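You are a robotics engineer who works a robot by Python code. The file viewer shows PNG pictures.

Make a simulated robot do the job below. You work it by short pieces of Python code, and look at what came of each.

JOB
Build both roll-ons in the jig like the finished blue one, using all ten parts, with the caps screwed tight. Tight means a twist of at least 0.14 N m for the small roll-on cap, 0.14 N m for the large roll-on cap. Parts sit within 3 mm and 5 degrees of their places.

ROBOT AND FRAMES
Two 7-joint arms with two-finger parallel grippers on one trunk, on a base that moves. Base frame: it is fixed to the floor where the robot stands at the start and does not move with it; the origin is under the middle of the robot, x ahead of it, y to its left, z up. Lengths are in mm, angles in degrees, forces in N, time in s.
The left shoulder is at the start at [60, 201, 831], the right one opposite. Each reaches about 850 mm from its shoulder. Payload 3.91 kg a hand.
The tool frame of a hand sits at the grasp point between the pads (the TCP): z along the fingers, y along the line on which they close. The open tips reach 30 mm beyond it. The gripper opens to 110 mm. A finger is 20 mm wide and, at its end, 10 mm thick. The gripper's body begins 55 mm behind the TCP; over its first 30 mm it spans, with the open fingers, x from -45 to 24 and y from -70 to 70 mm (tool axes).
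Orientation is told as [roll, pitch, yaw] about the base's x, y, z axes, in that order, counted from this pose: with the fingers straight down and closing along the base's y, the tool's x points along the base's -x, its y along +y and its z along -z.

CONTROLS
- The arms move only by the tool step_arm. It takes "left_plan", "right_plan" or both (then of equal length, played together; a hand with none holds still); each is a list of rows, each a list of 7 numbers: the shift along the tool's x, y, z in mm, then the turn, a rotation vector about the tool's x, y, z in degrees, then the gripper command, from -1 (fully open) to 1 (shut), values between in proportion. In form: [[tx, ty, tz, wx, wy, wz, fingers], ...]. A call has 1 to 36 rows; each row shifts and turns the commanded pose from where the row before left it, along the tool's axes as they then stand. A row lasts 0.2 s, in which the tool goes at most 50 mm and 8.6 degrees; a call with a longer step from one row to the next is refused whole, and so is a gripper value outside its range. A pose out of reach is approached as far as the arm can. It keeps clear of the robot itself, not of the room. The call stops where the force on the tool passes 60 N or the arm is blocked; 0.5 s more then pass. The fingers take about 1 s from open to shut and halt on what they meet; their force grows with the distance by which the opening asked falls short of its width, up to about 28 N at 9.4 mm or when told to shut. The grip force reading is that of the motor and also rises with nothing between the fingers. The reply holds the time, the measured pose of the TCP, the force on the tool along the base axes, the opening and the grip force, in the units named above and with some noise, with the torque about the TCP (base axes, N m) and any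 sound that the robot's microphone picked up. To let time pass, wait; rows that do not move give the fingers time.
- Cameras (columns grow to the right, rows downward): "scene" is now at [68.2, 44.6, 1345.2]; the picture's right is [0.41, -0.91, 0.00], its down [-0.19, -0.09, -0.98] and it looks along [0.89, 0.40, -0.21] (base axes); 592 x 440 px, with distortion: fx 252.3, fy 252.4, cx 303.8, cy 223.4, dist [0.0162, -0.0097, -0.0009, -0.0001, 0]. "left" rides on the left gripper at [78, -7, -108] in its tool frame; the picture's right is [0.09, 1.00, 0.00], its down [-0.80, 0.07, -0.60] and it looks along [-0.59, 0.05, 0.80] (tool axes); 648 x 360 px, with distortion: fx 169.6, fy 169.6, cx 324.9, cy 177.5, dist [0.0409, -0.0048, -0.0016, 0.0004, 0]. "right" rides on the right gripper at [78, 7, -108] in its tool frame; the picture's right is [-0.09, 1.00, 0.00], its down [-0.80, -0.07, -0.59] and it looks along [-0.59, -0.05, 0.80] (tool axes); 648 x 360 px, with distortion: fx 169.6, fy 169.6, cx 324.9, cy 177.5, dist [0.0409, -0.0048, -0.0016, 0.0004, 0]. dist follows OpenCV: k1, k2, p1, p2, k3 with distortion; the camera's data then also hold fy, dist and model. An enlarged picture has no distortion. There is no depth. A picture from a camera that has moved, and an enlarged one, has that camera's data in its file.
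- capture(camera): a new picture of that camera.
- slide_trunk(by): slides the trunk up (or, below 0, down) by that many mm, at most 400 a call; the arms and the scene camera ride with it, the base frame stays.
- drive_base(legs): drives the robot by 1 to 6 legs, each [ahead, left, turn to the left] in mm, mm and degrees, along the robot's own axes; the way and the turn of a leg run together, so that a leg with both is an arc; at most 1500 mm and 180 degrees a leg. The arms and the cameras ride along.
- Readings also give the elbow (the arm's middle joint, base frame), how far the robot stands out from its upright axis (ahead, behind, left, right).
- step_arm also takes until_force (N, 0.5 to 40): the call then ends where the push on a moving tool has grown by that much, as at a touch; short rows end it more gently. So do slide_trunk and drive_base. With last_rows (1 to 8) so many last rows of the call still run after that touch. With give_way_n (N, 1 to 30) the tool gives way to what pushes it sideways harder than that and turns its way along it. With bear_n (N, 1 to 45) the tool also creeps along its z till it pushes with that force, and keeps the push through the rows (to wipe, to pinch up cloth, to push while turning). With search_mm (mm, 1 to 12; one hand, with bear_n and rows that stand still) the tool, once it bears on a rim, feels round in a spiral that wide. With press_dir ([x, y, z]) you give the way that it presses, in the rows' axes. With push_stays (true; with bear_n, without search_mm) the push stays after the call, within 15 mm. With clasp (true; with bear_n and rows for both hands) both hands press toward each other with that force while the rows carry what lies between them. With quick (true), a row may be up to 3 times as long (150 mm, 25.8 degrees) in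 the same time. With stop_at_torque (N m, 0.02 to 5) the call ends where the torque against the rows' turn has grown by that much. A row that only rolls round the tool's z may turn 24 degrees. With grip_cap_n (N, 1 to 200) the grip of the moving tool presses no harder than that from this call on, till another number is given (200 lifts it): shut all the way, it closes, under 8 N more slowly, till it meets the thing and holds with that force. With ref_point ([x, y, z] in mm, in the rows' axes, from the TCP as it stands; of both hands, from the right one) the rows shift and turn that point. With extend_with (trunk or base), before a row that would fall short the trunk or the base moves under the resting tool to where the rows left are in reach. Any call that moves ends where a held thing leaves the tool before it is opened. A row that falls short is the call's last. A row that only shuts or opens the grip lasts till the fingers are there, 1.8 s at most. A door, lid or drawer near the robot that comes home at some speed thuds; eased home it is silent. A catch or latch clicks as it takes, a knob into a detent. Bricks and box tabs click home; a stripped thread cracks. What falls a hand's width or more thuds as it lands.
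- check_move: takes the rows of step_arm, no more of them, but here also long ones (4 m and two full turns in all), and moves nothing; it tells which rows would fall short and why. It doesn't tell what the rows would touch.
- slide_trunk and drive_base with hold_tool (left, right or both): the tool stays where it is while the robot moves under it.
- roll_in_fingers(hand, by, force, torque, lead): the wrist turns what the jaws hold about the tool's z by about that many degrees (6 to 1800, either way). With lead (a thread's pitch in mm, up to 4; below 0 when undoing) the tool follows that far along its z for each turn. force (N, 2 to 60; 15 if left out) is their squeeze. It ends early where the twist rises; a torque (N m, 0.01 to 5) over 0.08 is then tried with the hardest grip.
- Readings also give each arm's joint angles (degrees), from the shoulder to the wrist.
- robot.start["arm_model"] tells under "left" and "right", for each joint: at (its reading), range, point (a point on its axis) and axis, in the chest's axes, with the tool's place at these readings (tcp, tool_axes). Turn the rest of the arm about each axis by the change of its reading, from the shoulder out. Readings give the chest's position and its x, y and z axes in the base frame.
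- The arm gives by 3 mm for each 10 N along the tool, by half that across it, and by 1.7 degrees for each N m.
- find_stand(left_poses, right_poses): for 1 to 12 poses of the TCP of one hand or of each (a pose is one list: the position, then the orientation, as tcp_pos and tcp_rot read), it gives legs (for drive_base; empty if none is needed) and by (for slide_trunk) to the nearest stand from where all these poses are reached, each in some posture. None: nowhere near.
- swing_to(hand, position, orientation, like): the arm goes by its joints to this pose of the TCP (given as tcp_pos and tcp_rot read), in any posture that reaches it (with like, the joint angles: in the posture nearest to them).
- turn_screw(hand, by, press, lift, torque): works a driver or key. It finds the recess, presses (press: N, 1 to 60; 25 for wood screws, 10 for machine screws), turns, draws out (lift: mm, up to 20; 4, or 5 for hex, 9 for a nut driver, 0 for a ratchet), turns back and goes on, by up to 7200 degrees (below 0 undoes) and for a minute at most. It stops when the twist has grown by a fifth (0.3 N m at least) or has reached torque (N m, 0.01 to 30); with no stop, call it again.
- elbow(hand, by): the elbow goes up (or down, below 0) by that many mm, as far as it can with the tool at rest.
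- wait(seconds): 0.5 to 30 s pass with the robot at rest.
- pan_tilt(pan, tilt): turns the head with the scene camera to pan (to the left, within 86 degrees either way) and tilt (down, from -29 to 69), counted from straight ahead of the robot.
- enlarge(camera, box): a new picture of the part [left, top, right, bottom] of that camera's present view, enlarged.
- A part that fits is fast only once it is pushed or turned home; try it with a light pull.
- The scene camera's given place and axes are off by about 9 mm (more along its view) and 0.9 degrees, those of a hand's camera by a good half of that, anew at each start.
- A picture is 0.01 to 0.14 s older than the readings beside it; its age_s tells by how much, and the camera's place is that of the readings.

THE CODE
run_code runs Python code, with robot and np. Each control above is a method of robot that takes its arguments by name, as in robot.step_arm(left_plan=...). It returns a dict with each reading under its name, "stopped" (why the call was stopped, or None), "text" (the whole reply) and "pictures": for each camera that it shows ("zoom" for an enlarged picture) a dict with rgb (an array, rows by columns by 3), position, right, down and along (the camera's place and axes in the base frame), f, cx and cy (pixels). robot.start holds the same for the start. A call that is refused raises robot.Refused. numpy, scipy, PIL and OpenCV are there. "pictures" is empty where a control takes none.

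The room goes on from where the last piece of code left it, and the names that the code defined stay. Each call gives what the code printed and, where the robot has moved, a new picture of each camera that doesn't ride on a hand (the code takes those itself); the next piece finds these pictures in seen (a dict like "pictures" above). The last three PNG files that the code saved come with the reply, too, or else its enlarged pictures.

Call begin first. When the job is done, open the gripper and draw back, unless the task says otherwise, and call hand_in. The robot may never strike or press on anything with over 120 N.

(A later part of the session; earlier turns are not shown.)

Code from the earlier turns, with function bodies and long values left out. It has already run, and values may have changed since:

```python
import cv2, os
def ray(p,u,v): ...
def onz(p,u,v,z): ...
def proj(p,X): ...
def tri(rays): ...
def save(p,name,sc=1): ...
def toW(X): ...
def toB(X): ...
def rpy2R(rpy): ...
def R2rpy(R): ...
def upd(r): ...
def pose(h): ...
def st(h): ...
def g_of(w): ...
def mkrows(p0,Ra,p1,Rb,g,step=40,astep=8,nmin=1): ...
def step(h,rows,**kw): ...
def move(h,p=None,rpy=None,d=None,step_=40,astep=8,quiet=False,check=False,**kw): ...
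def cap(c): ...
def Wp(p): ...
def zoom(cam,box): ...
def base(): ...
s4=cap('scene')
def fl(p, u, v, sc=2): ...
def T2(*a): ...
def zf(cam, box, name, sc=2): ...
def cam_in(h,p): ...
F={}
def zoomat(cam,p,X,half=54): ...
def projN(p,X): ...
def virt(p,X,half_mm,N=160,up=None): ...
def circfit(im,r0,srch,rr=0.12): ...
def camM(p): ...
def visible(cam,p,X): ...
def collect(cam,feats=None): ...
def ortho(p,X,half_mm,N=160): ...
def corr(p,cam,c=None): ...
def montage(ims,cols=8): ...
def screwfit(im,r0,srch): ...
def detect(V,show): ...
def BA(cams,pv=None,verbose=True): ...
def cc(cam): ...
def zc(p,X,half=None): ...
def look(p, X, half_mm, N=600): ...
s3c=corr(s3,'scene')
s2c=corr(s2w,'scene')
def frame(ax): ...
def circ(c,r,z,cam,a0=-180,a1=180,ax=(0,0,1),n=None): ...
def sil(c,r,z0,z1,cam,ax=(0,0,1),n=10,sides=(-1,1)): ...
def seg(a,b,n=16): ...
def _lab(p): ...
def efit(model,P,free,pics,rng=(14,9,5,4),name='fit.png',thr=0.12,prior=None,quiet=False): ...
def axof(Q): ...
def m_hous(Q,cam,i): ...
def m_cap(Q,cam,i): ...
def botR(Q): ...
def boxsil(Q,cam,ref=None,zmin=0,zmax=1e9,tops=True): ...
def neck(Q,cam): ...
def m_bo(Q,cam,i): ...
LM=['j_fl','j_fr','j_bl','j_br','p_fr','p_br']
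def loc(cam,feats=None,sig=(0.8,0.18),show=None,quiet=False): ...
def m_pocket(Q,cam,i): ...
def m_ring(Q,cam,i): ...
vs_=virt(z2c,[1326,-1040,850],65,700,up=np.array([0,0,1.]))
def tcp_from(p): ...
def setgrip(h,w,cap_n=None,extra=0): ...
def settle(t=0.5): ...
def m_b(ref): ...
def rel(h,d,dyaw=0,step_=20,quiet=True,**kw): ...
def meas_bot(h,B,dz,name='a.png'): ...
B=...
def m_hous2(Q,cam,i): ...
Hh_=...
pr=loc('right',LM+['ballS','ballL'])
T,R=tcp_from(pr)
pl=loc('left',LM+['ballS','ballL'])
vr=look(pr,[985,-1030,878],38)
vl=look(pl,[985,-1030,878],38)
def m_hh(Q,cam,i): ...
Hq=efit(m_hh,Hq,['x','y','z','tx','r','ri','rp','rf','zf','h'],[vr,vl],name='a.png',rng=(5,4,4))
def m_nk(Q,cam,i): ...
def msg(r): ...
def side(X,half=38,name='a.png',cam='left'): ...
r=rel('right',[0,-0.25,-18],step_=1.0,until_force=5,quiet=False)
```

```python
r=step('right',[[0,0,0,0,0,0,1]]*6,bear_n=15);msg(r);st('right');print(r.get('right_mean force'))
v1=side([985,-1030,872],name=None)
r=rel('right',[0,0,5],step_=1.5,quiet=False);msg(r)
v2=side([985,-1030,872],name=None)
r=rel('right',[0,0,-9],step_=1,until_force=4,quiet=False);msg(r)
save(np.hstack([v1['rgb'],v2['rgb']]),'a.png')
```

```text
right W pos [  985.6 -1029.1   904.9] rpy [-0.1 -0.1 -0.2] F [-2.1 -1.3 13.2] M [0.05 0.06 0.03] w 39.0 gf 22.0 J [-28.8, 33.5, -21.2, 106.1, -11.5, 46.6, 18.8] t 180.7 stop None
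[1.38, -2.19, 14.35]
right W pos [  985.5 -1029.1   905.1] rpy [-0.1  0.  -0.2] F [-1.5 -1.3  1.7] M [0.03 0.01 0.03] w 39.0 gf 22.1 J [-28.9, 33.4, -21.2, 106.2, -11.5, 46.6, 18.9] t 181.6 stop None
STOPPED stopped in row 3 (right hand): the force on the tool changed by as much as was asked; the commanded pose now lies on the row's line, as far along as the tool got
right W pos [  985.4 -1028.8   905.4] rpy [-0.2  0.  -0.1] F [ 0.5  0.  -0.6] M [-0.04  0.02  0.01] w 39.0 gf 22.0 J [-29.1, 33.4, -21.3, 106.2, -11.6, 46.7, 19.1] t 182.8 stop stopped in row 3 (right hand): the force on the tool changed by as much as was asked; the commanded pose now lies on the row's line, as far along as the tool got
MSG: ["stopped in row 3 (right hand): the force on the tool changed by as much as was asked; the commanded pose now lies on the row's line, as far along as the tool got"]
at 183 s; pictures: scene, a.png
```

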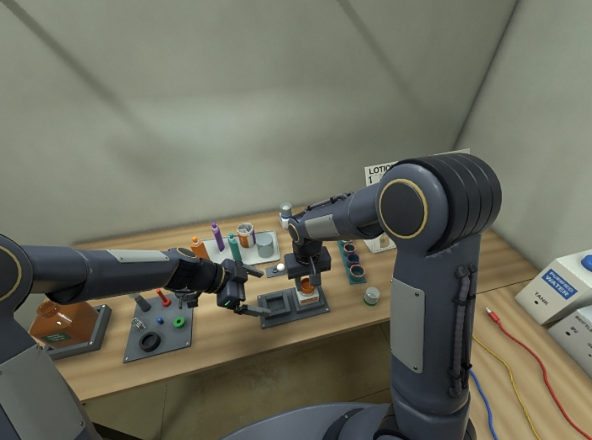

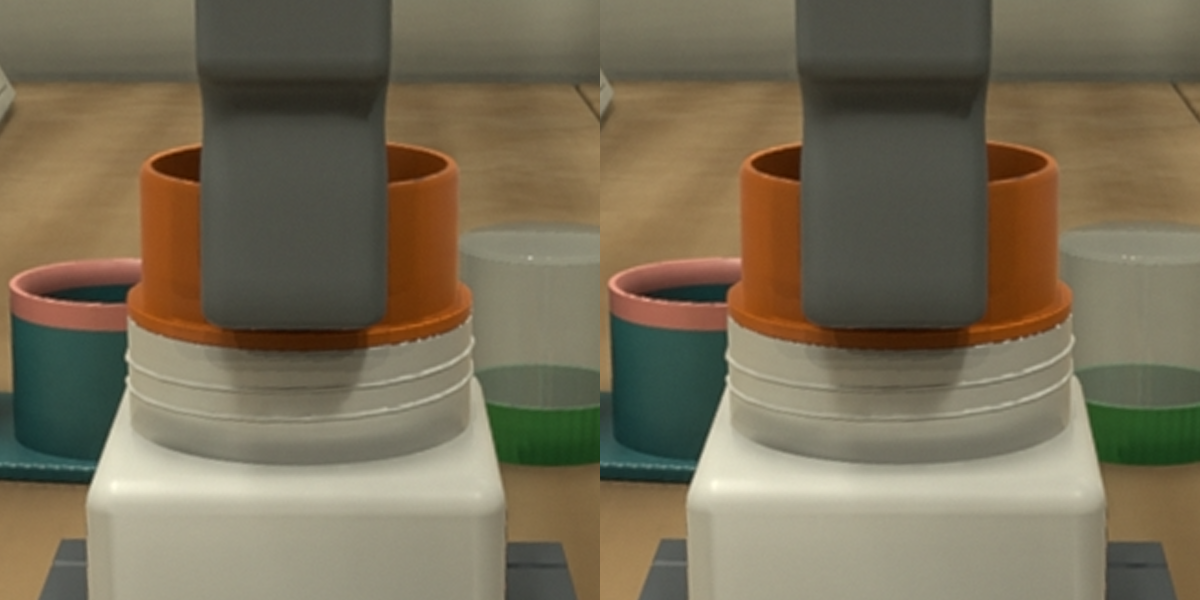

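```python
r=rel('right',[0,0,4],step_=1.5,quiet=False);msg(r)
v2=side([985,-1030,872],name=None)
r=rel('right',[0,0,-8],step_=1,until_force=4,quiet=False);msg(r)
setgrip('right',70)
rel('right',[0,0,60],step_=20)
v3=side([985,-1030,872],name=None)
save(np.hstack([v2['rgb'],v3['rgb']]),'a.png')
```

```text
right W pos [  985.2 -1028.4   908.6] rpy [-0.2  0.  -0.1] F [ 0.4 -0.4  0.2] M [ 0.   -0.02 -0.03] w 39.0 gf 22.1 J [-29.3, 32.8, -21.3, 106.2, -11.7, 47.3, 19.1] t 183.6 stop None
STOPPED stopped in row 6 (right hand): the force on the tool changed by as much as was asked; the commanded pose now lies on the row's line, as far along as the tool got
right W pos [  985.7 -1027.4   905.3] rpy [-0.3  0.  -0.1] F [-0.5 -0.6 -0.2] M [-0.05 -0.   -0.01] w 39.0 gf 21.8 J [-29.1, 33.4, -21.2, 106.2, -11.7, 46.7, 19.2] t 185.4 stop stopped in row 6 (right hand): the force on the tool changed by as much as was asked; the commanded pose now lies on the row's line, as far along as the tool got
MSG: ["stopped in row 6 (right hand): the force on the tool changed by as much as was asked; the commanded pose now lies on the row's line, as far along as the tool got"]
right W pos [  985.5 -1027.6   905. ] rpy [-0.3  0.  -0.1] F [ 0.1 -0.6  0.3] M [ 0.01 -0.01 -0.01] w 69.8 gf 0.1 J [-29.0, 33.4, -21.2, 106.2, -11.7, 46.7, 19.1] t 186.2 stop None
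at 187 s; pictures: scene, a.png
```

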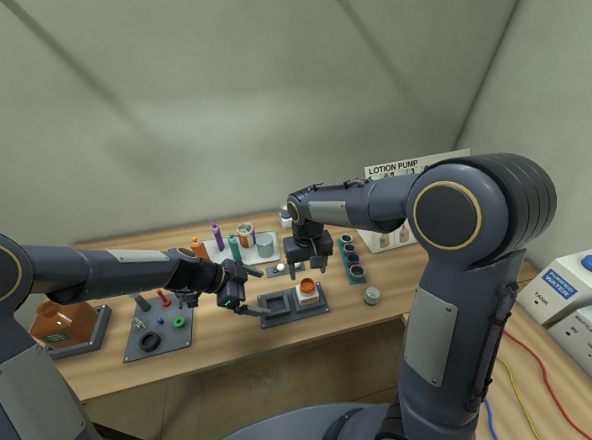

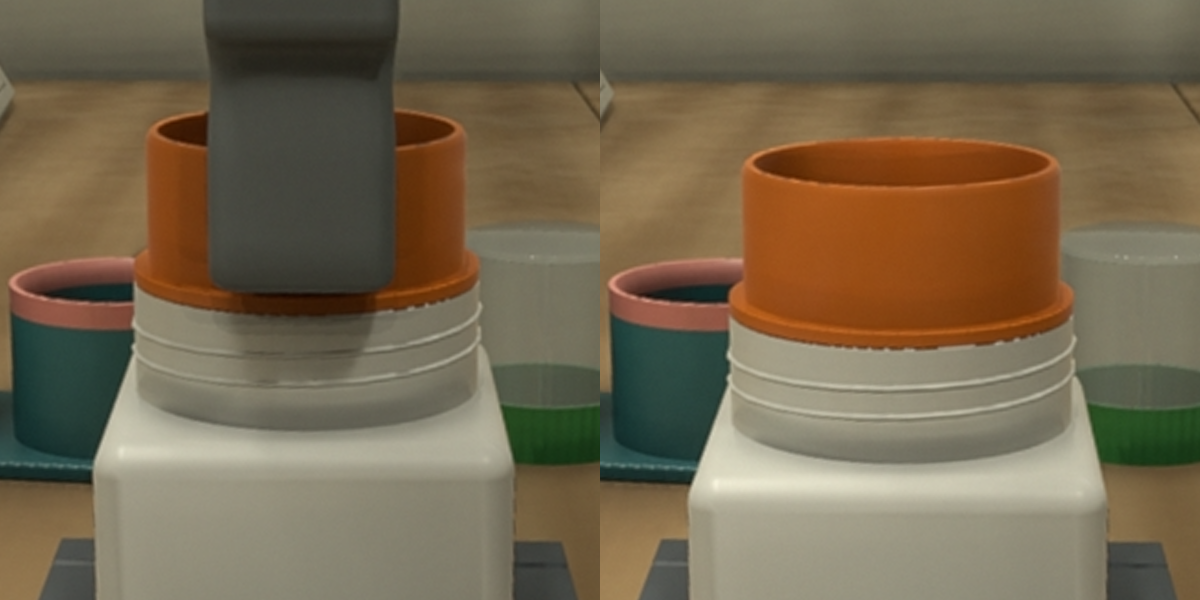

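```python
setgrip('right',56)
move('right',[1114.4,-1026,960],[0,0,90],quiet=True)
move('right',[1114.4,-1026,885],[0,0,90],step_=20);settle()
def ballfit(p,X,r,name=None):
    z=zc(p,X,80);half=r*2.2;vp=virt(z,X,half,240);q,s=circfit(vp['rgb'],r/half*120,44,0.06);o,d=ray(vp,q[0],q[1])
    im=vp['rgb'].copy();cv2.circle(im,(int(q[0]*16),int(q[1]*16)),int(q[2]*16),(255,0,0),1,cv2.LINE_AA,4)
    if name: save(im,name,2)
    return o,d,r/np.sin(np.arctan(q[2]/vp['f'])),s
p=loc('right',LM+['ballS','ballL']);T,R=tcp_from(p);print(T.round(2),R2rpy(R).round(2))
o,d,D,s=ballfit(p,F['ballL'],17.5,'a.png');X=o+d*(824.5-o[2])/d[2];print(X,o+d*D,s)
save(p['rgb'][::-1,::-1],'b.png',2)
```

```text
right W pos [  985.8 -1027.7   965.2] rpy [-0.3  0.1 -0.2] F [-0.7 -1.3 -0.2] M [ 0.01 -0.02 -0.02] w 56.2 gf 0.1 J [-32.0, 27.1, -21.2, 102.4, -12.3, 57.3, 19.8] t 188.1 stop None
right W pos [ 1114.5 -1025.9   883.3] rpy [-0.1  0.  90. ] F [0.6 0.5 0.8] M [ 0.03 -0.01  0.02] w 56.2 gf 0.0 J [-9.0, 49.9, -0.1, 75.9, -23.1, 59.4, -68.4] t 192.5 stop None
right loc ['j_fr', 'j_br', 'ballS', 'ballL'] [ 0.43  0.7   0.75 -0.13  0.09 -0.  ] rms 0.053
[ 1114.17 -1026.39   883.46] [-1.000e-02 -2.100e-01  9.012e+01]
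[ 1114.45666954 -1026.04696301   824.5       ] [ 1114.33423355 -1027.12732175   826.66080894] 3.0867886506356563
at 193 s; pictures: scene, a.png, b.png
```

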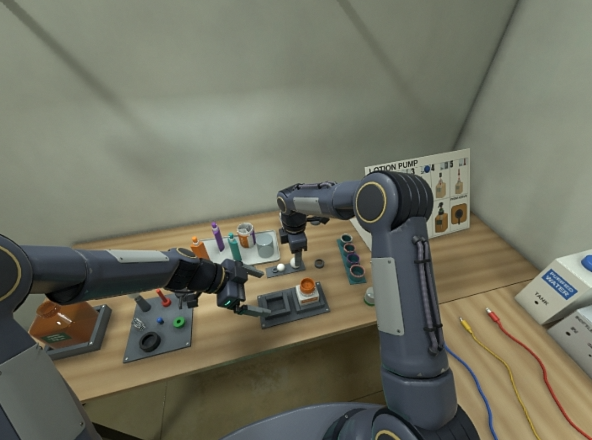

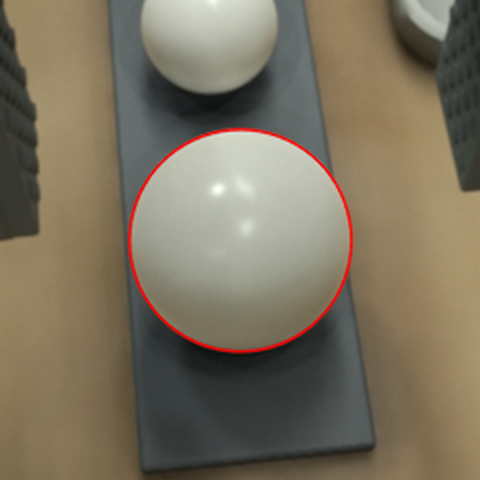

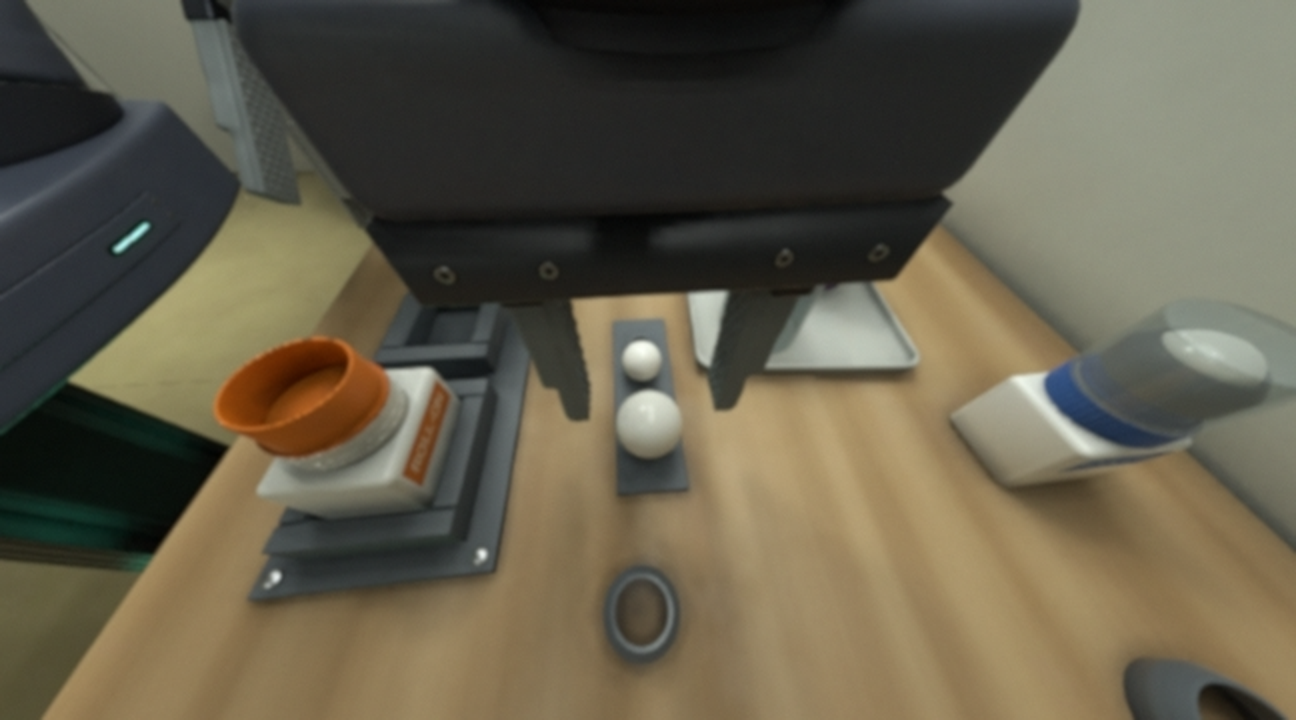

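```python
r=rel('right',[X[0]-T[0]+0.5,X[1]-T[1]-0.4,849.7-T[2]],step_=8,until_force=4);settle()
p=loc('right',LM+['ballS']);T,R=tcp_from(p);print(T.round(2),R2rpy(R).round(2))
o,d,D,s=ballfit(p,F['ballL'],17.7);X=o+d*(824.5-o[2])/d[2];print(X,s)
if np.abs(X-T)[:2].max()<2:
    setgrip('right',0,cap_n=10,extra=1)
    rel('right',[0,0,25],step_=8,quiet=False)
    p=cc('right');T,R=tcp_from(p);o,d,D,s=ballfit(p,T-[0,0,25],17.7,'a.png');print(R.T@(o+d*D-T))
```

```text
right loc ['j_fr', 'j_br'] [ 0.59  0.39 -0.24 -0.03  0.09  0.09] rms 0.004
[ 1114.54 -1026.66   849.83] [ 5.000e-02 -1.300e-01  9.002e+01]
[ 1114.64065744 -1026.38918927   824.5       ] 3.0302230367822625
right W pos [ 1115.1 -1026.5   850.6] rpy [ 0.3  0.  90. ] F [ 0.2 -0.3 -0.4] M [-0.03 -0.04 -0.01] w 34.1 gf 8.0 J [-7.9, 53.3, -0.5, 76.1, -23.7, 55.9, -68.2] t 197.9 stop None
right W pos [ 1115.8 -1026.2   875. ] rpy [ 0.3 -0.1 90. ] F [-0.   0.1 -0.4] M [ 0.02 -0.02 -0.01] w 34.1 gf 8.0 J [-8.6, 50.9, 0.0, 75.7, -23.2, 58.8, -68.4] t 198.9 stop None
[-0.10032207 -0.7290755  25.12586359]
at 199 s; pictures: scene, a.png
```

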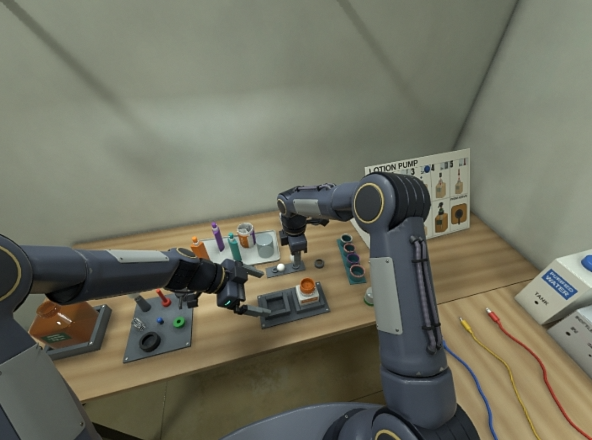

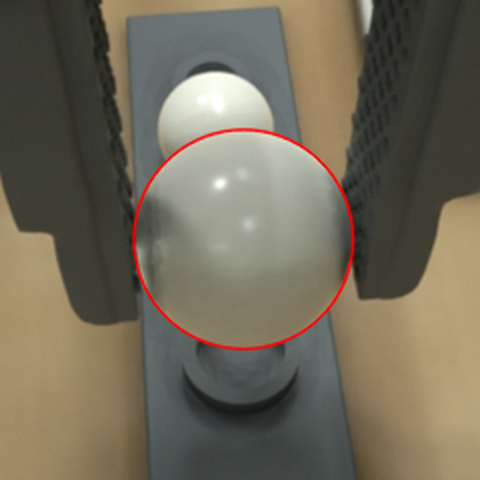

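```python
rel('right',[0,0,85],step_=20)
move('right',[985,-1029.4,960],[0,0,0],step_=20,astep=6,quiet=True)
move('right',[985,-1029.4,936],[0,0,0],step_=10);settle()
def m_rim(Q,cam,i):
    c=[Q['x'],Q['y'],Q['z']];ax=axof(Q)
    if i==0: return [circ(c,Q['ri'],0,cam,-60,60,ax)]+sil(c,Q['r'],-14,-3,cam,ax)
    return [circ(c,Q['ri'],0,cam,-70,70,ax)]+sil(c,Q['r'],-14,-2,cam,ax)
def ballalign(X0,rb,RIM):
    pr=loc('right',LM);T,R=tcp_from(pr);pl=loc('left',LM)
    Xb=T+R@np.array([-0.1,-0.7,25.1]) if X0 is None else X0
    a=ballfit(pr,Xb,rb);b=ballfit(pl,Xb,rb);Xb,e=tri([a[:2],b[:2]]);print('ball',Xb.round(2),np.round(e,2),a[3],b[3],'tcp',T.round(2))
    vr=look(pr,[RIM['x'],RIM['y'],RIM['z']+5],38);vl=look(pl,[RIM['x'],RIM['y'],RIM['z']+5],38)
    RIM=efit(m_rim,RIM,['x','y','z'],[vr,vl],name='a.png',rng=(10,7,5,4));return Xb,RIM
Xb,RIML=ballalign(None,17.7,dict(x=985,y=-1030,z=888,r=19.6,ri=18.15))
```

```text
right W pos [  986.5 -1028.6   935.7] rpy [ 0.2 -0.1  0.1] F [ 0.   0.4 -0.4] M [-0.03 -0.03  0.  ] w 34.1 gf 8.5 J [-30.2, 29.6, -20.9, 104.8, -11.9, 51.7, 18.9] t 205.6 stop None
right loc ['j_fl', 'j_fr', 'j_bl', 'p_br'] [ 0.1   0.31  0.96 -0.03 -0.03  0.  ] rms 0.071
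left loc ['j_fl', 'j_bl'] [ 0.43 -1.24  1.13  0.05  0.07  0.01] rms 0.033
ball [  986.28 -1029.25   910.83] [0.12 0.12] 2.591946943346674 1.971144641161941 tcp [  986.16 -1028.64   936.25]
{'x': 985.5, 'y': -1029.32, 'z': 888.43} med res 0.47
at 206 s; pictures: scene, a.png
```

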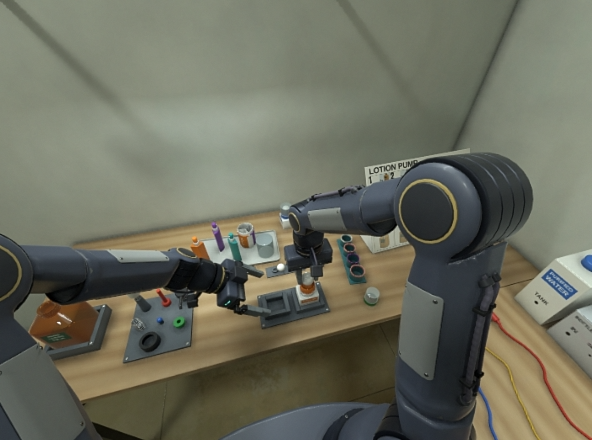

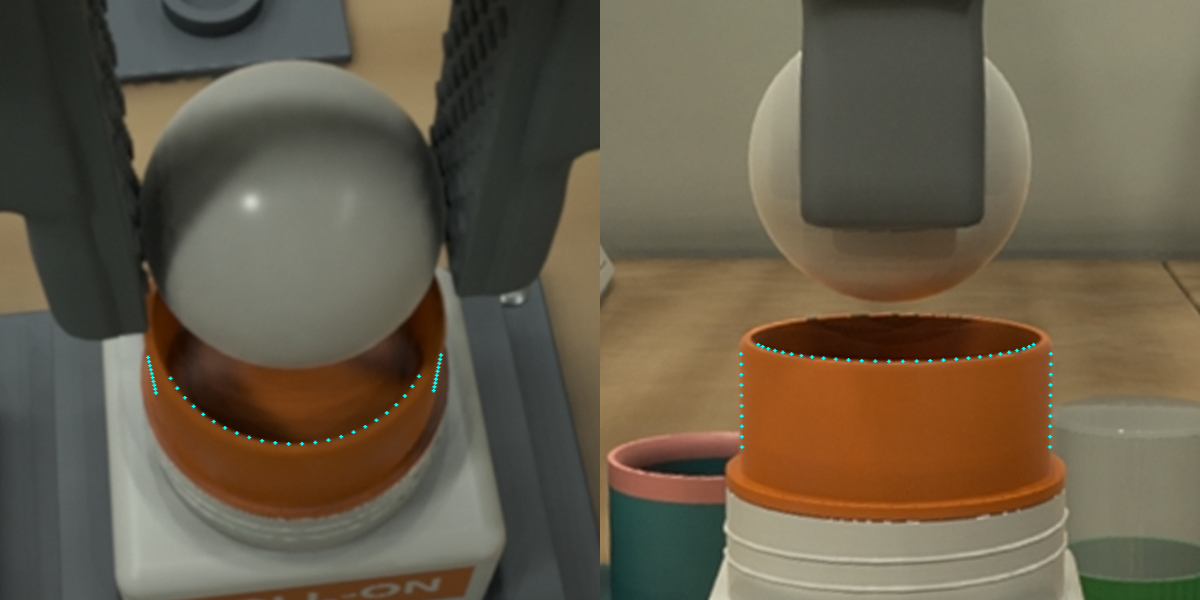

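```python
rel('right',[RIML['x']-Xb[0],RIML['y']-Xb[1],0])
r=rel('right',[0,0,-24],step_=1.2,until_force=2.5,quiet=False);msg(r)
v1=side([985,-1030,890],name='a.png')
```

```text
STOPPED stopped in row 15 (right hand): the force on the tool changed by as much as was asked; the commanded pose now lies on the row's line, as far along as the tool got
right W pos [  985.  -1029.5   920.1] rpy [ 0.2 -0.1  0.1] F [ 0.   0.3 -0.5] M [ 0.01  0.04 -0.02] w 34.1 gf 8.4 J [-29.3, 31.3, -20.9, 105.8, -11.9, 48.8, 18.8] t 210.2 stop stopped in row 15 (right hand): the force on the tool changed by as much as was asked; the commanded pose now lies on the row's line, as far along as the tool got
MSG: ["stopped in row 15 (right hand): the force on the tool changed by as much as was asked; the commanded pose now lies on the row's line, as far along as the tool got"]
at 210 s; pictures: scene, a.png
```

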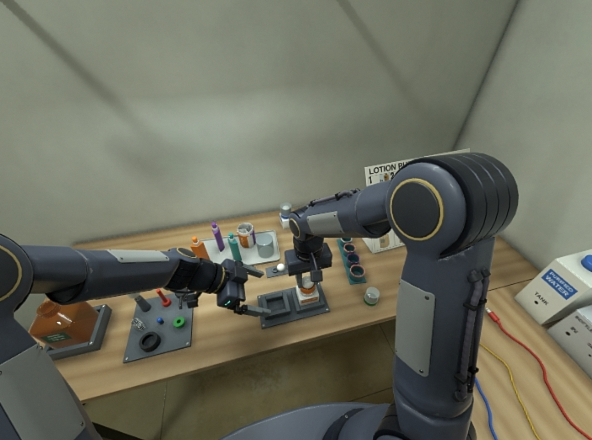

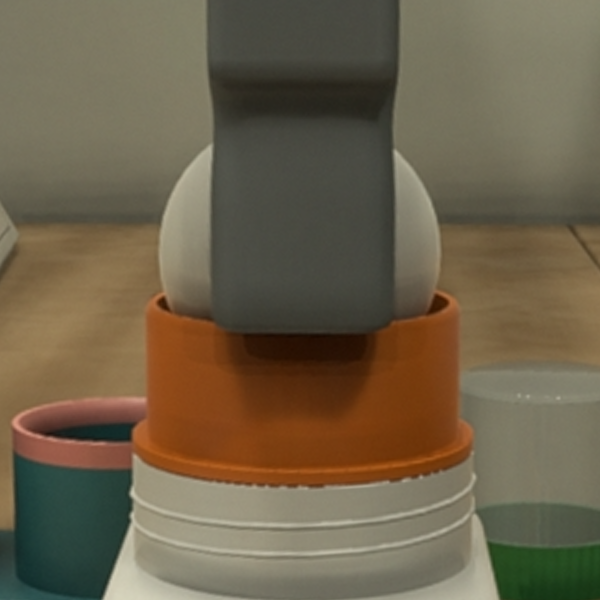

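```python
r=setgrip('right',44);msg(r)
r=settle(1.0);msg(r)
rel('right',[0,0,50],step_=12);r=settle(1.0)
v1=side([985,-1030,890],name='a.png')
pr=loc('right',LM);pl=loc('left',LM)
a=ballfit(pr,np.array([985.4,-1029.4,889]),17.7);b=ballfit(pl,np.array([985.4,-1029.4,889]),17.7,'b.png');print(tri([a[:2],b[:2]]))
```

```text
right W pos [  984.8 -1029.2   920.5] rpy [0.1 0.  0.1] F [-0.   0.1  0.7] M [-0.01  0.01 -0.03] w 44.3 gf 0.1 J [-29.2, 31.3, -20.9, 105.9, -11.9, 48.8, 18.7] t 211.1 stop None
right loc ['j_fl', 'j_fr', 'j_bl', 'j_br', 'p_br'] [-1.06  0.08  0.4  -0.02 -0.1  -0.02] rms 0.058
left loc ['j_fl', 'j_bl'] [ 0.45 -1.2   1.1   0.05  0.07  0.02] rms 0.032
(array([  985.75466417, -1029.89163427,   889.48220921]), [0.24962058602889542, 0.2496205860290463])
at 215 s; pictures: scene, a.png, b.png
```

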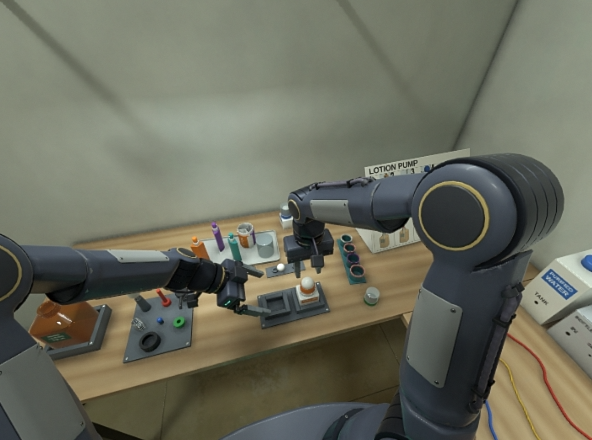

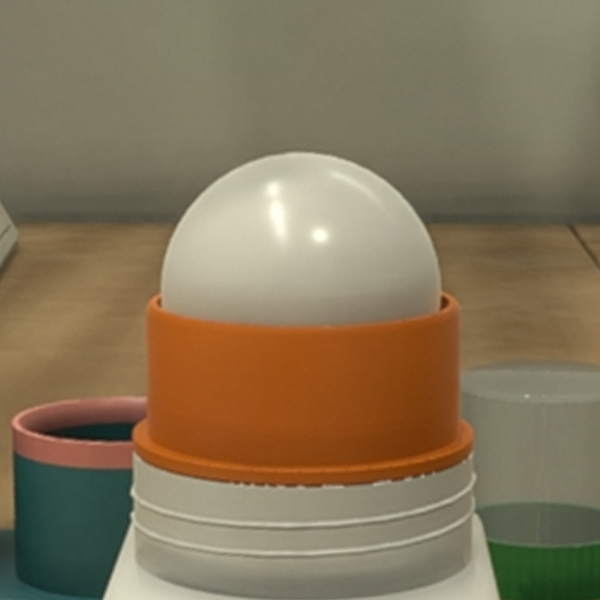

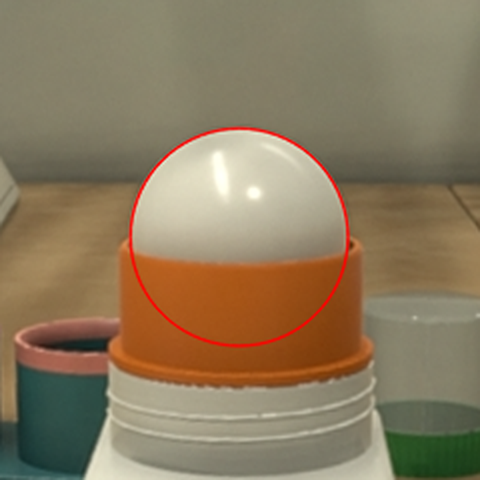

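```python
setgrip('right',60)
move('right',[950,-1150,1050],[0,0,0],quiet=True)
move('left',[950,-760,1020],[0,-45,-90],quiet=True)
move('left',[760,-480,950],[0,-30,-100]);settle()
c1=cc('left');save(c1['rgb'][::-1,::-1],'a.png',2)
move('left',[740,-430,720],[0,-35,-90],check=True)
move('left',[740,-430,720],[0,-35,-90],step_=25);settle()
c2=cc('left');save(c2['rgb'][::-1,::-1],'b.png',2);base()
```

```text
right W pos [  984.3 -1029.4   969.4] rpy [0.2 0.  0.1] F [-0.2  0.3 -0.5] M [ 0.01  0.   -0.03] w 60.6 gf 0.0 J [-31.7, 26.3, -20.7, 102.4, -12.3, 57.8, 19.3] t 215.1 stop None
left W pos [ 760.  -480.1  949.9] rpy [  -0.2  -30.  -100. ] F [-0.6  0.3 -0.4] M [ 0.02  0.02 -0.01] w 109.5 gf 0.1 J [26.0, 5.4, -32.1, 111.9, 3.6, 74.3, -158.7] t 220.7 stop None
every row is in reach
left W pos [ 742.4 -428.2  718. ] rpy [  0.6 -35.2 -90.1] F [0.1 0.1 0.3] M [ 0.01  0.01 -0.01] w 109.5 gf 0.0 J [68.6, 44.1, -4.5, 99.1, 10.5, 51.5, -169.8] t 223.8 stop None
base W [ 548.5 -886.3    0. ] -0.09999999999999432 chest z 1031.3 [449.0, 287.0, 633.0, 354.0]
at 224 s; pictures: scene, a.png, b.png
```

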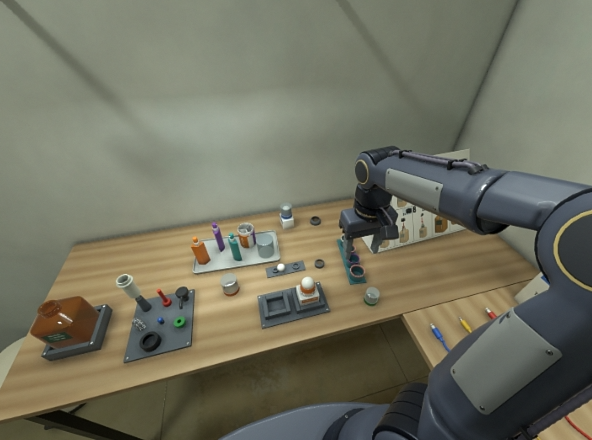

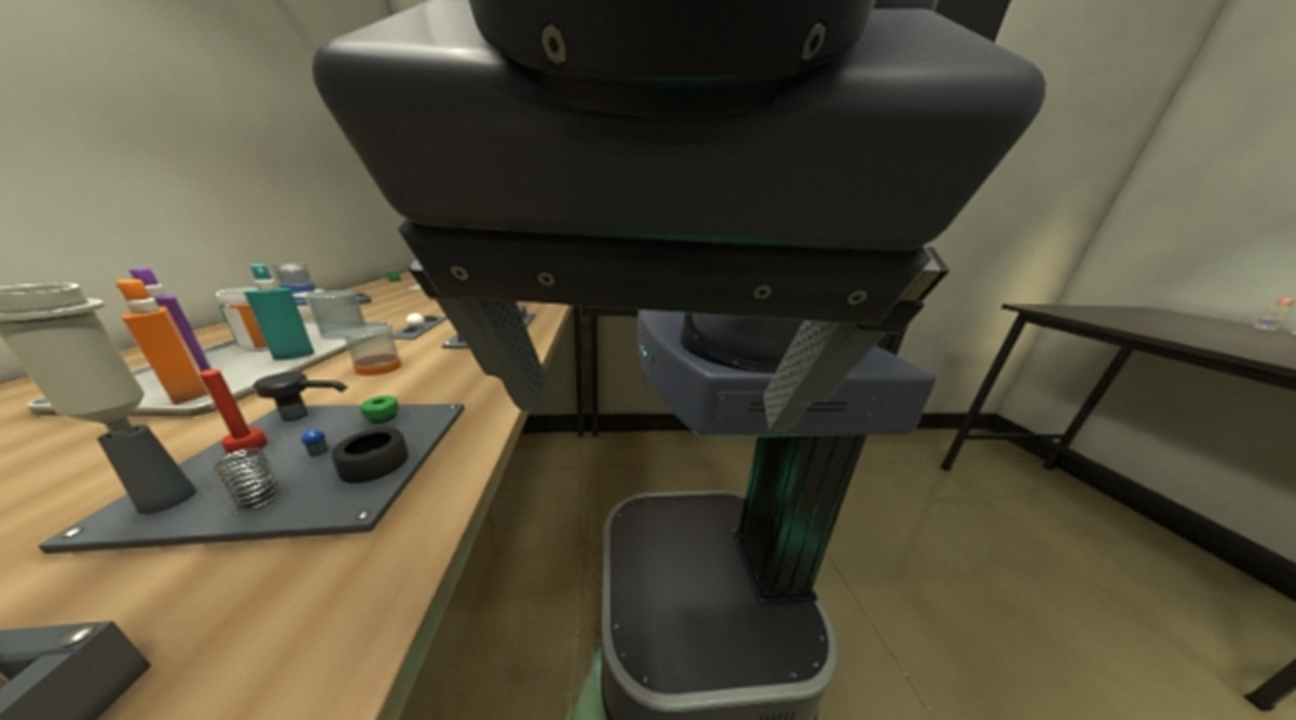

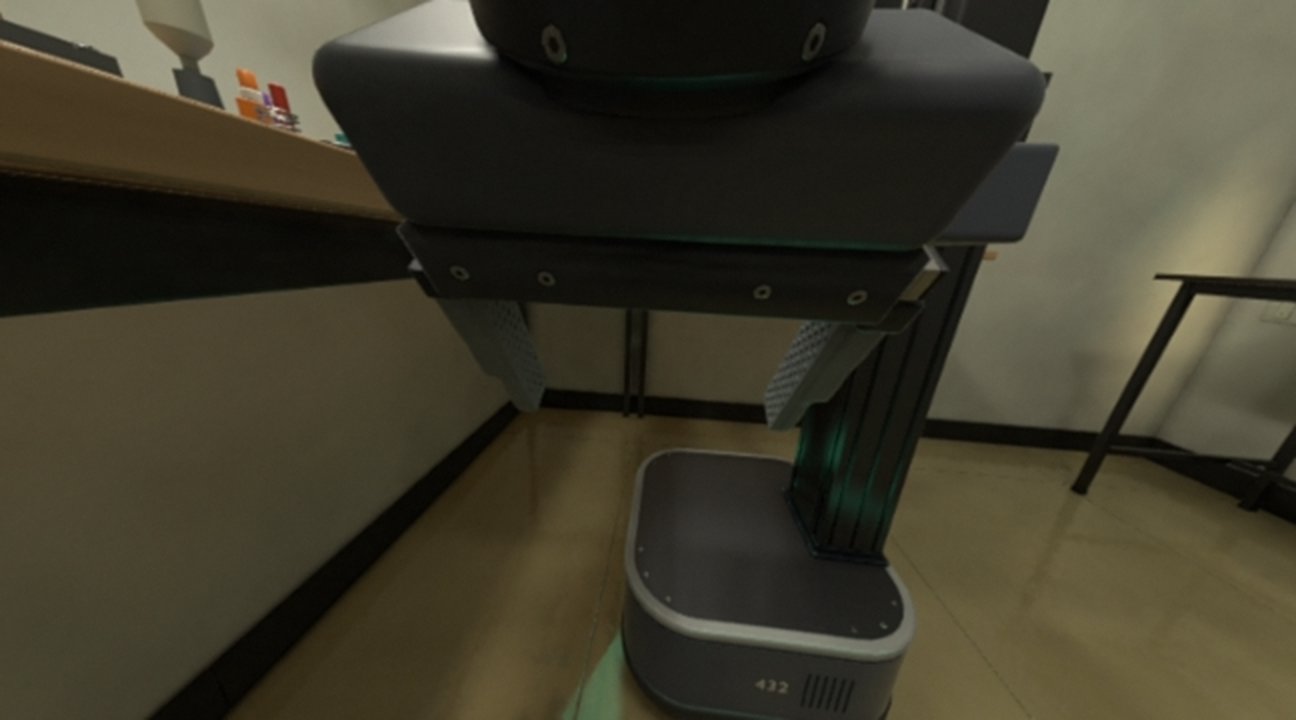

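```python
b0=np.array([548.5,-886.3,0])
for nm,a,b in [('col FL',(760,599),(811,555)),('col RL',(816,599),(887,565)),('col FR',(735,535),(784,495)),('leg1',(581,436),(625,416)),('leg2',(596,436),(641,417)),('plat RL bot',(920,431),(1022,240)),('plat RL top',(935,378),(1059,145))]:
    X,e=T2((c1,*a),(c2,*b));print(nm,X,X-b0,e)
for nm,(u,v) in dict(front=(626,560),fr=(660,451),left=(770,655),rear=(912,610)).items(): print(nm,(onz(c2,*fl(c2,u,v),210)-b0).round())
for nm,(u,v) in dict(wall=(300,620),wall2=(480,445),cor=(520,403),rw=(700,420)).items(): print(nm,(onz(c2,*fl(c2,u,v),0)).round())
move('left',[740,-430,950],[0,-30,-90],step_=30,quiet=True)
move('left',[800,-480,1100],[0,0,0])
```

```text
col FL [ 437. -812.  240.] [-111.5   74.3  240. ] [2.9 2.9]
col RL [ 316. -799.  251.] [-232.5   87.3  251. ] [1.8 1.8]
col FR [ 437. -968.  243.] [-111.5  -81.7  243. ] [2.7 2.7]
leg1 [  894. -1733.    14.] [ 345.5 -846.7   14. ] [4.5 4.5]
leg2 [  820. -1725.    19.] [ 271.5 -838.7   19. ] [2. 2.]
plat RL bot [ 411. -662.  786.] [-137.5  224.3  786. ] [4.2 4.2]
plat RL top [ 421. -657.  858.] [-127.5  229.3  858. ] [0.1 0.1]
front [232. 101. 210.]
fr [ 179. -269.  210.]
left [  5. 230. 210.]
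rear [-252.  133.  210.]
wall [1445. -772.    0.]
wall2 [ 1434. -1428.     0.]
cor [ 1441. -1815.     0.]
rw [  541. -1777.     0.]
left W pos [ 798.8 -478.8 1101.1] rpy [ 0.3  0.1 -0.3] F [-0.9  1.   0.7] M [-0.03  0.03 -0.02] w 109.5 gf 0.1 J [71.9, -20.6, 30.4, 105.4, -4.9, 78.9, -41.6] t 229.8 stop None
at 230 s; pictures: scene
```

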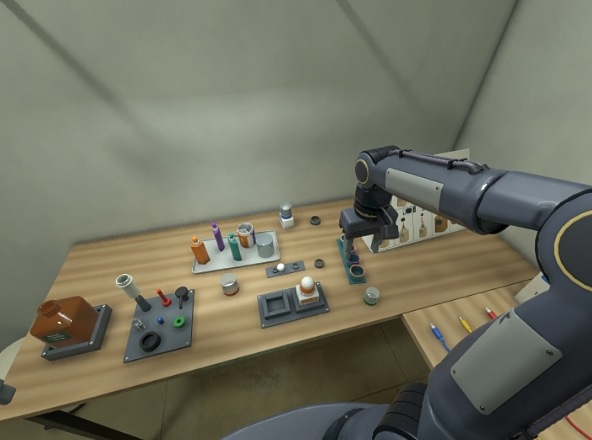

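```python
r=upd(robot.slide_trunk(by=60));print(r['stopped'])
r=upd(robot.drive_base(legs=[[130,0,0]]));print(r['stopped']);base();st('right');st('left')
move('right',[1290,-1160,1000],[0,0,0],check=True)
move('right',[1290,-1160,1000],[0,0,0],step_=25,quiet=True)
move('right',[1305,-1160,960],[0,0,0],step_=20);settle()
p=loc('right',LM+['ballS']);save(p['rgb'][::-1,::-1],'a.png',2)
v=look(p,[1313,-1155,808],32);v2=look(p,[1326,-1040,850],70);save(np.hstack([v['rgb'],v2['rgb']]),'b.png')
```

```text
None
None
base W [ 675.8 -886.     0. ] -0.20000000000000284 chest z 1089.1 [450.0, 287.0, 478.0, 355.0]
right W pos [ 1080.8 -1150.3  1110. ] rpy [-0.3  0.2 -0.4] F [-0.7 -0.5 -0.3] M [ 0.02  0.   -0.01] w 60.6 gf 0.0 J [-26.4, 9.0, -25.8, 100.6, -17.2, 72.4, 6.4] t 232.7 stop None
left W pos [ 933.2 -477.9 1159.5] rpy [ 0.3  0.2 -0.4] F [-0.2 -0.8  0.5] M [0.02 0.   0.02] w 109.5 gf 0.2 J [73.5, -20.8, 31.4, 105.3, -4.4, 78.8, -42.3] t 232.7 stop None
every row is in reach
right W pos [ 1305.8 -1159.8   961.2] rpy [-0.3  0.1  0.2] F [ 0.9 -0.2 -0.5] M [-0.05  0.02  0.  ] w 60.6 gf 0.0 J [-5.4, 55.5, -20.6, 55.0, -3.7, 69.0, -5.3] t 236.4 stop None
right loc [] [0. 0. 0. 0. 0. 0.] rms None
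at 237 s; pictures: scene, a.png, b.png
```

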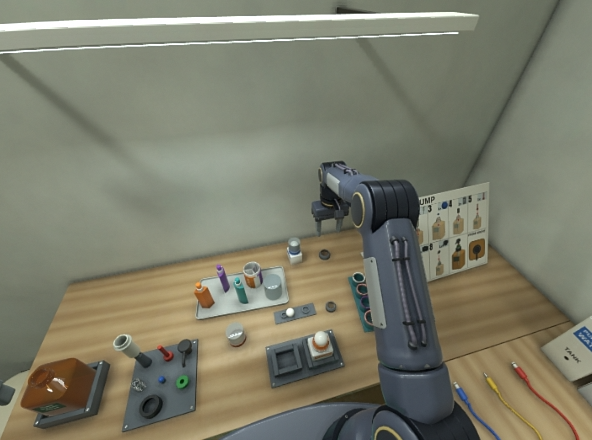

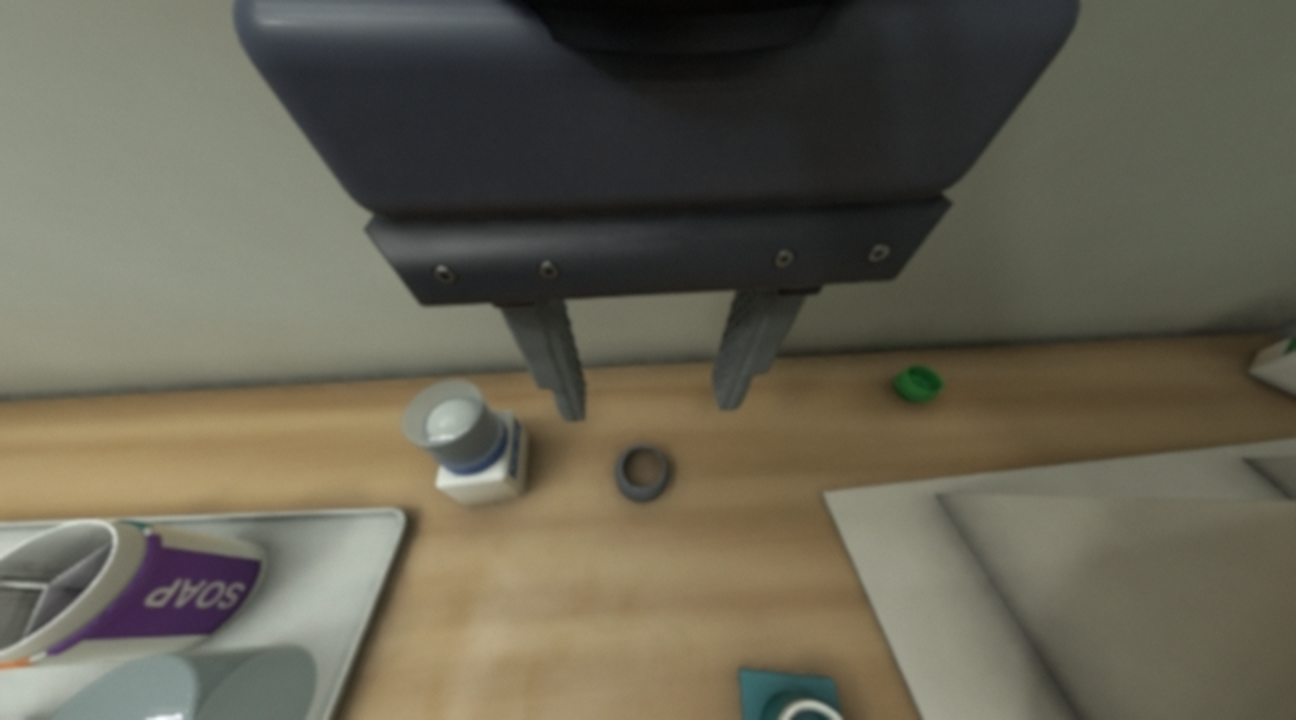

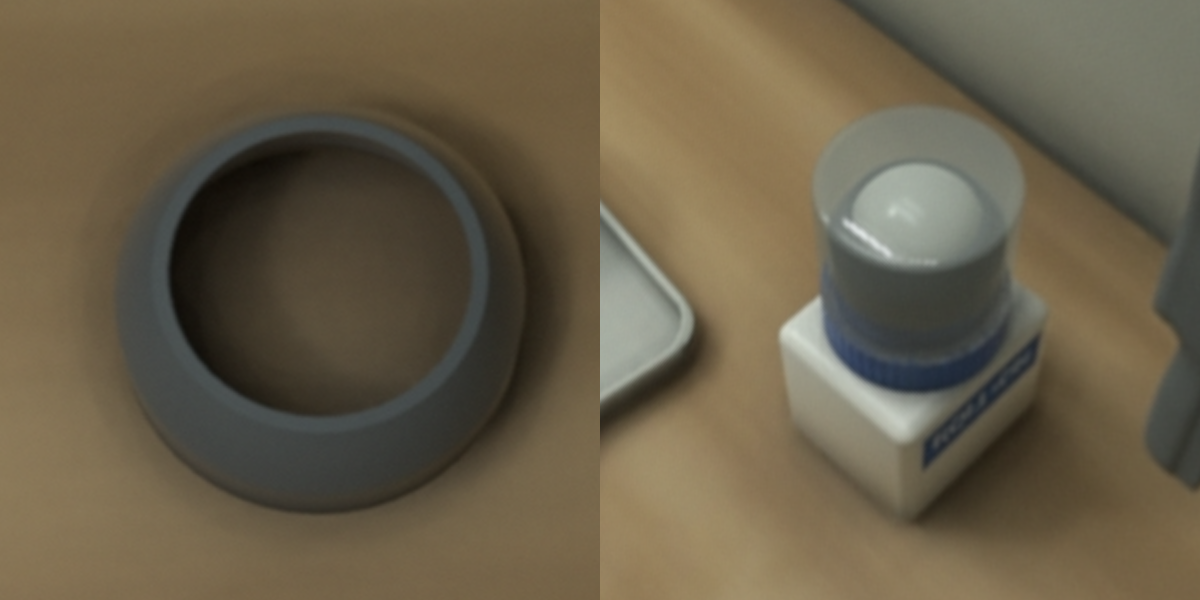

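```python
X=onz(v,320,272,817);print(X)
def m_ring2(Q,cam,i):
    c=[Q['x'],Q['y'],Q['z']];ax=axof(Q)
    return [circ(c,Q['ri'],Q['h'],cam,-80,80,ax),circ(c,Q['rt'],Q['h'],cam,130,230,ax),circ(c,Q['r'],0,cam,-65,65,ax)]
RL=efit(m_ring2,dict(x=X[0],y=X[1],z=800.3,r=21.6,ri=15.7,rt=17.3,h=17,hs=11),['x','y','ri','rt','r'],[v],rng=(12,8,5),name='a.png')
print('sample top',tri([ray(v2,319,188),ray(vs_,344,135)]))
pp=p
for nm,(u,vv) in dict(e1=(300,385),e2=(640,366),e3=(1000,344),foot=(823,492),bot=(1250,368),hous=(918,390)).items(): print(nm,onz(p,*fl(p,u,vv),800.3).round())
s7=cc('scene');s1c=corr(Wp(robot.start['pictures']['scene']),'scene');s4c=corr(s4,'scene')
print('lampL right end',tri([ray(s7,478,15),ray(s3c,432,31),ray(s1c,279,134),ray(s2c,338,34)]))
print('lampR left end',tri([ray(s1c,342,135),ray(s2c,414,34)]))
print('lampR right end',onz(s1c,507,123,1700))
print(s7['position'])
```

```text
[ 1312.78110871 -1157.10937808   817.        ]
{'x': 1312.86, 'y': -1157.06, 'ri': 15.67, 'rt': 17.43, 'r': 21.61} med res 0.24
sample top (array([ 1328.11114028, -1044.15291934,   893.21375251]), [0.742171701990485, 0.7421717019905056])
e1 [1420. -858.  800.]
e2 [ 1418. -1164.   800.]
e3 [ 1419. -1528.   800.]
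foot [ 1289. -1295.   800.]
bot [ 1376. -1733.   800.]
hous [ 1372. -1418.   800.]
lampL right end (array([ 1111.77369393, -1270.52767681,  1516.4644958 ]), [1.7313771375328866, 2.2761422559496145, 2.059401079449754, 0.8214963568432722])
lampR left end (array([  822.67606514, -1514.04628382,  1515.26272256]), [5.13449580938057, 5.1344958093805575])
lampR right end [   -4.44757151 -3115.00785335  1700.        ]
[ 737.52476572 -914.94411023 1546.59331738]
at 237 s; pictures: a.png
```

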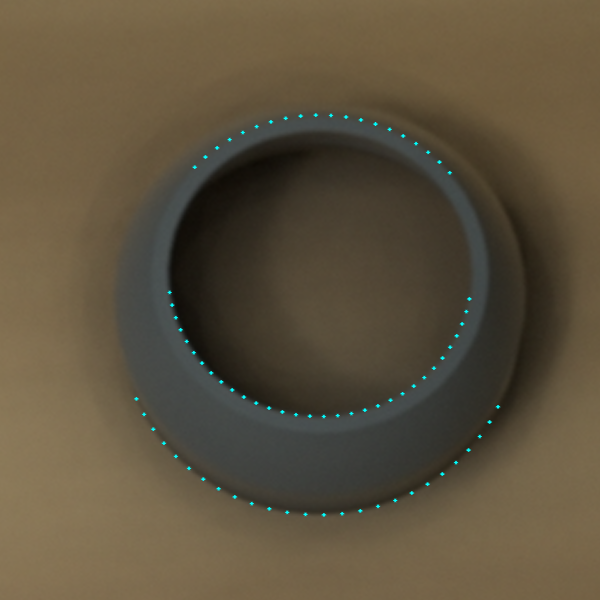

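```python
T,R=tcp_from(pp)
setgrip('right',64)
rel('right',[RL['x']-T[0],RL['y']-T[1],862-T[2]],step_=12,until_force=6);settle()
p=cc('right');T,R=tcp_from(p);print(T.round(2),R2rpy(R).round(2))
v=look(p,[RL['x'],RL['y'],808],32)
RL=efit(m_ring2,RL,['x','y'],[v],rng=(20,12,8,5),name=None)
def m_ring3(Q,cam,i): return m_ring2(Q,cam,i)+[circ([Q['x'],Q['y'],Q['z']],Q['r'],Q['hs'],cam,-100,100,axof(Q))]
RL=efit(m_ring3,RL,['x','y','r','h','hs','ri','rt'],[v],rng=(12,8,5),name='a.png');st('right')
```

```text
right W pos [ 1306.2 -1159.    961. ] rpy [-0.4  0.1 -0. ] F [ 0.1  0.5 -0.3] M [0.01 0.02 0.  ] w 64.3 gf 0.0 J [-5.4, 55.5, -20.6, 54.9, -3.7, 69.2, -5.3] t 237.4 stop None
[ 1313.24 -1156.43   861.99] [-0.48  0.08  0.21]
{'x': 1313.31, 'y': -1156.86} med res 0.57
{'x': 1313.65, 'y': -1156.93, 'r': 21.8, 'h': 16.11, 'hs': 8.25, 'ri': 15.67, 'rt': 17.35} med res 0.25
right W pos [ 1312.3 -1156.7   862.1] rpy [-0.4  0.1 -0. ] F [ 0.6  1.1 -0.9] M [-0.    0.02  0.01] w 64.3 gf 0.1 J [-1.6, 65.1, -19.5, 54.3, -3.2, 59.5, -5.2] t 242.3 stop None
at 242 s; pictures: scene, a.png
```

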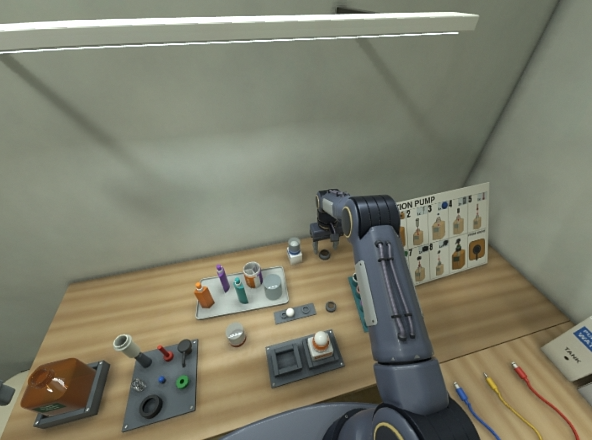

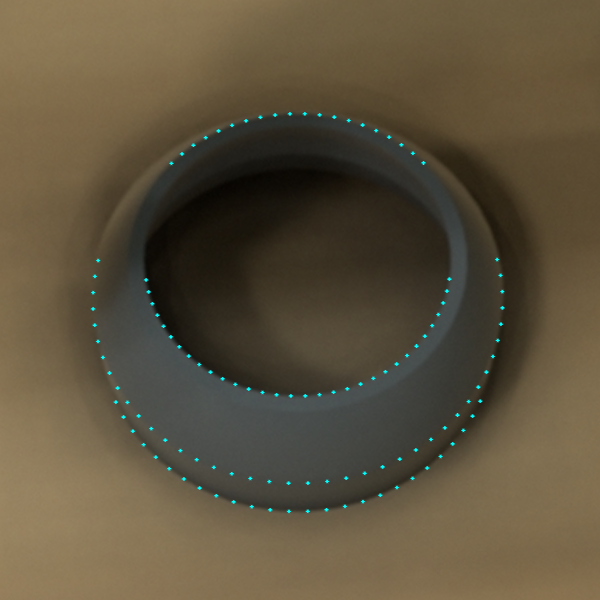

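```python
p0,Ra=pose('right')
move('right',p0+[RL['x']-T[0],RL['y']-T[1]+0.7,-22],rpy2R([0.4,-0.1,0])@rpy2R([0,0,0]).T@Ra,step_=8,quiet=True,until_force=4)
r=rel('right',[0,0,-14],step_=1,until_force=2.5,quiet=False)
rel('right',[0,0,1.2])
p=cc('right');T,R=tcp_from(p);print(T.round(2),R2rpy(R).round(2))
v=look(p,[RL['x'],RL['y'],808],32)
RL=efit(m_ring3,RL,['x','y'],[v],rng=(20,12,8,5),name='a.png')
if abs(RL['x']-T[0])<1.5 and abs(RL['y']-T[1])<2.5:
    setgrip('right',0,cap_n=22,extra=1)
    r=rel('right',[0,0,20],step_=6,quiet=False);msg(r)
    p=cc('right');T,R=tcp_from(p);v=look(p,T-[0,0,23],32)
    RLh=efit(m_ring3,dict(RL,x=T[0],y=T[1]-0.7,z=T[2]-31.3),['x','y','z'],[v],rng=(20,12,8,5),name='b.png');print(T.round(2))
```

```text
STOPPED stopped in row 13 (right hand): the force on the tool changed by as much as was asked; the commanded pose now lies on the row's line, as far along as the tool got
right W pos [ 1313.2 -1155.9   830.1] rpy [-0.   0.1  0.2] F [-0.3  0.   0.1] M [ 0.02  0.   -0.02] w 64.3 gf 0.0 J [-0.1, 68.4, -18.9, 53.4, -2.8, 56.9, -5.5] t 246.7 stop stopped in row 13 (right hand): the force on the tool changed by as much as was asked; the commanded pose now lies on the row's line, as far along as the tool got
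[ 1313.95 -1156.31   830.45] [-0.01 -0.    0.16]
{'x': 1312.55, 'y': -1156.2} med res 0.54
right W pos [ 1313.4 -1155.9   831.3] rpy [0.  0.2 0.2] F [-0.9 -0.3 -0.2] M [-0.03 -0.03  0.  ] w 43.1 gf 21.9 J [0.0, 68.4, -18.8, 53.0, -2.8, 57.4, -5.6] t 248.6 stop None
right W pos [ 1313.6 -1157.7   850.5] rpy [-0.1  0.2  0.2] F [ 0.4 -0.2  1. ] M [ 0.01 -0.01 -0.01] w 43.1 gf 21.8 J [-0.7, 66.4, -18.9, 53.5, -3.0, 59.0, -5.5] t 249.9 stop None
{'x': 1313.75, 'y': -1156.87, 'z': 819.61} med res 0.36
[ 1314.23 -1156.26   850.44]
at 250 s; pictures: scene, a.png, b.png
```

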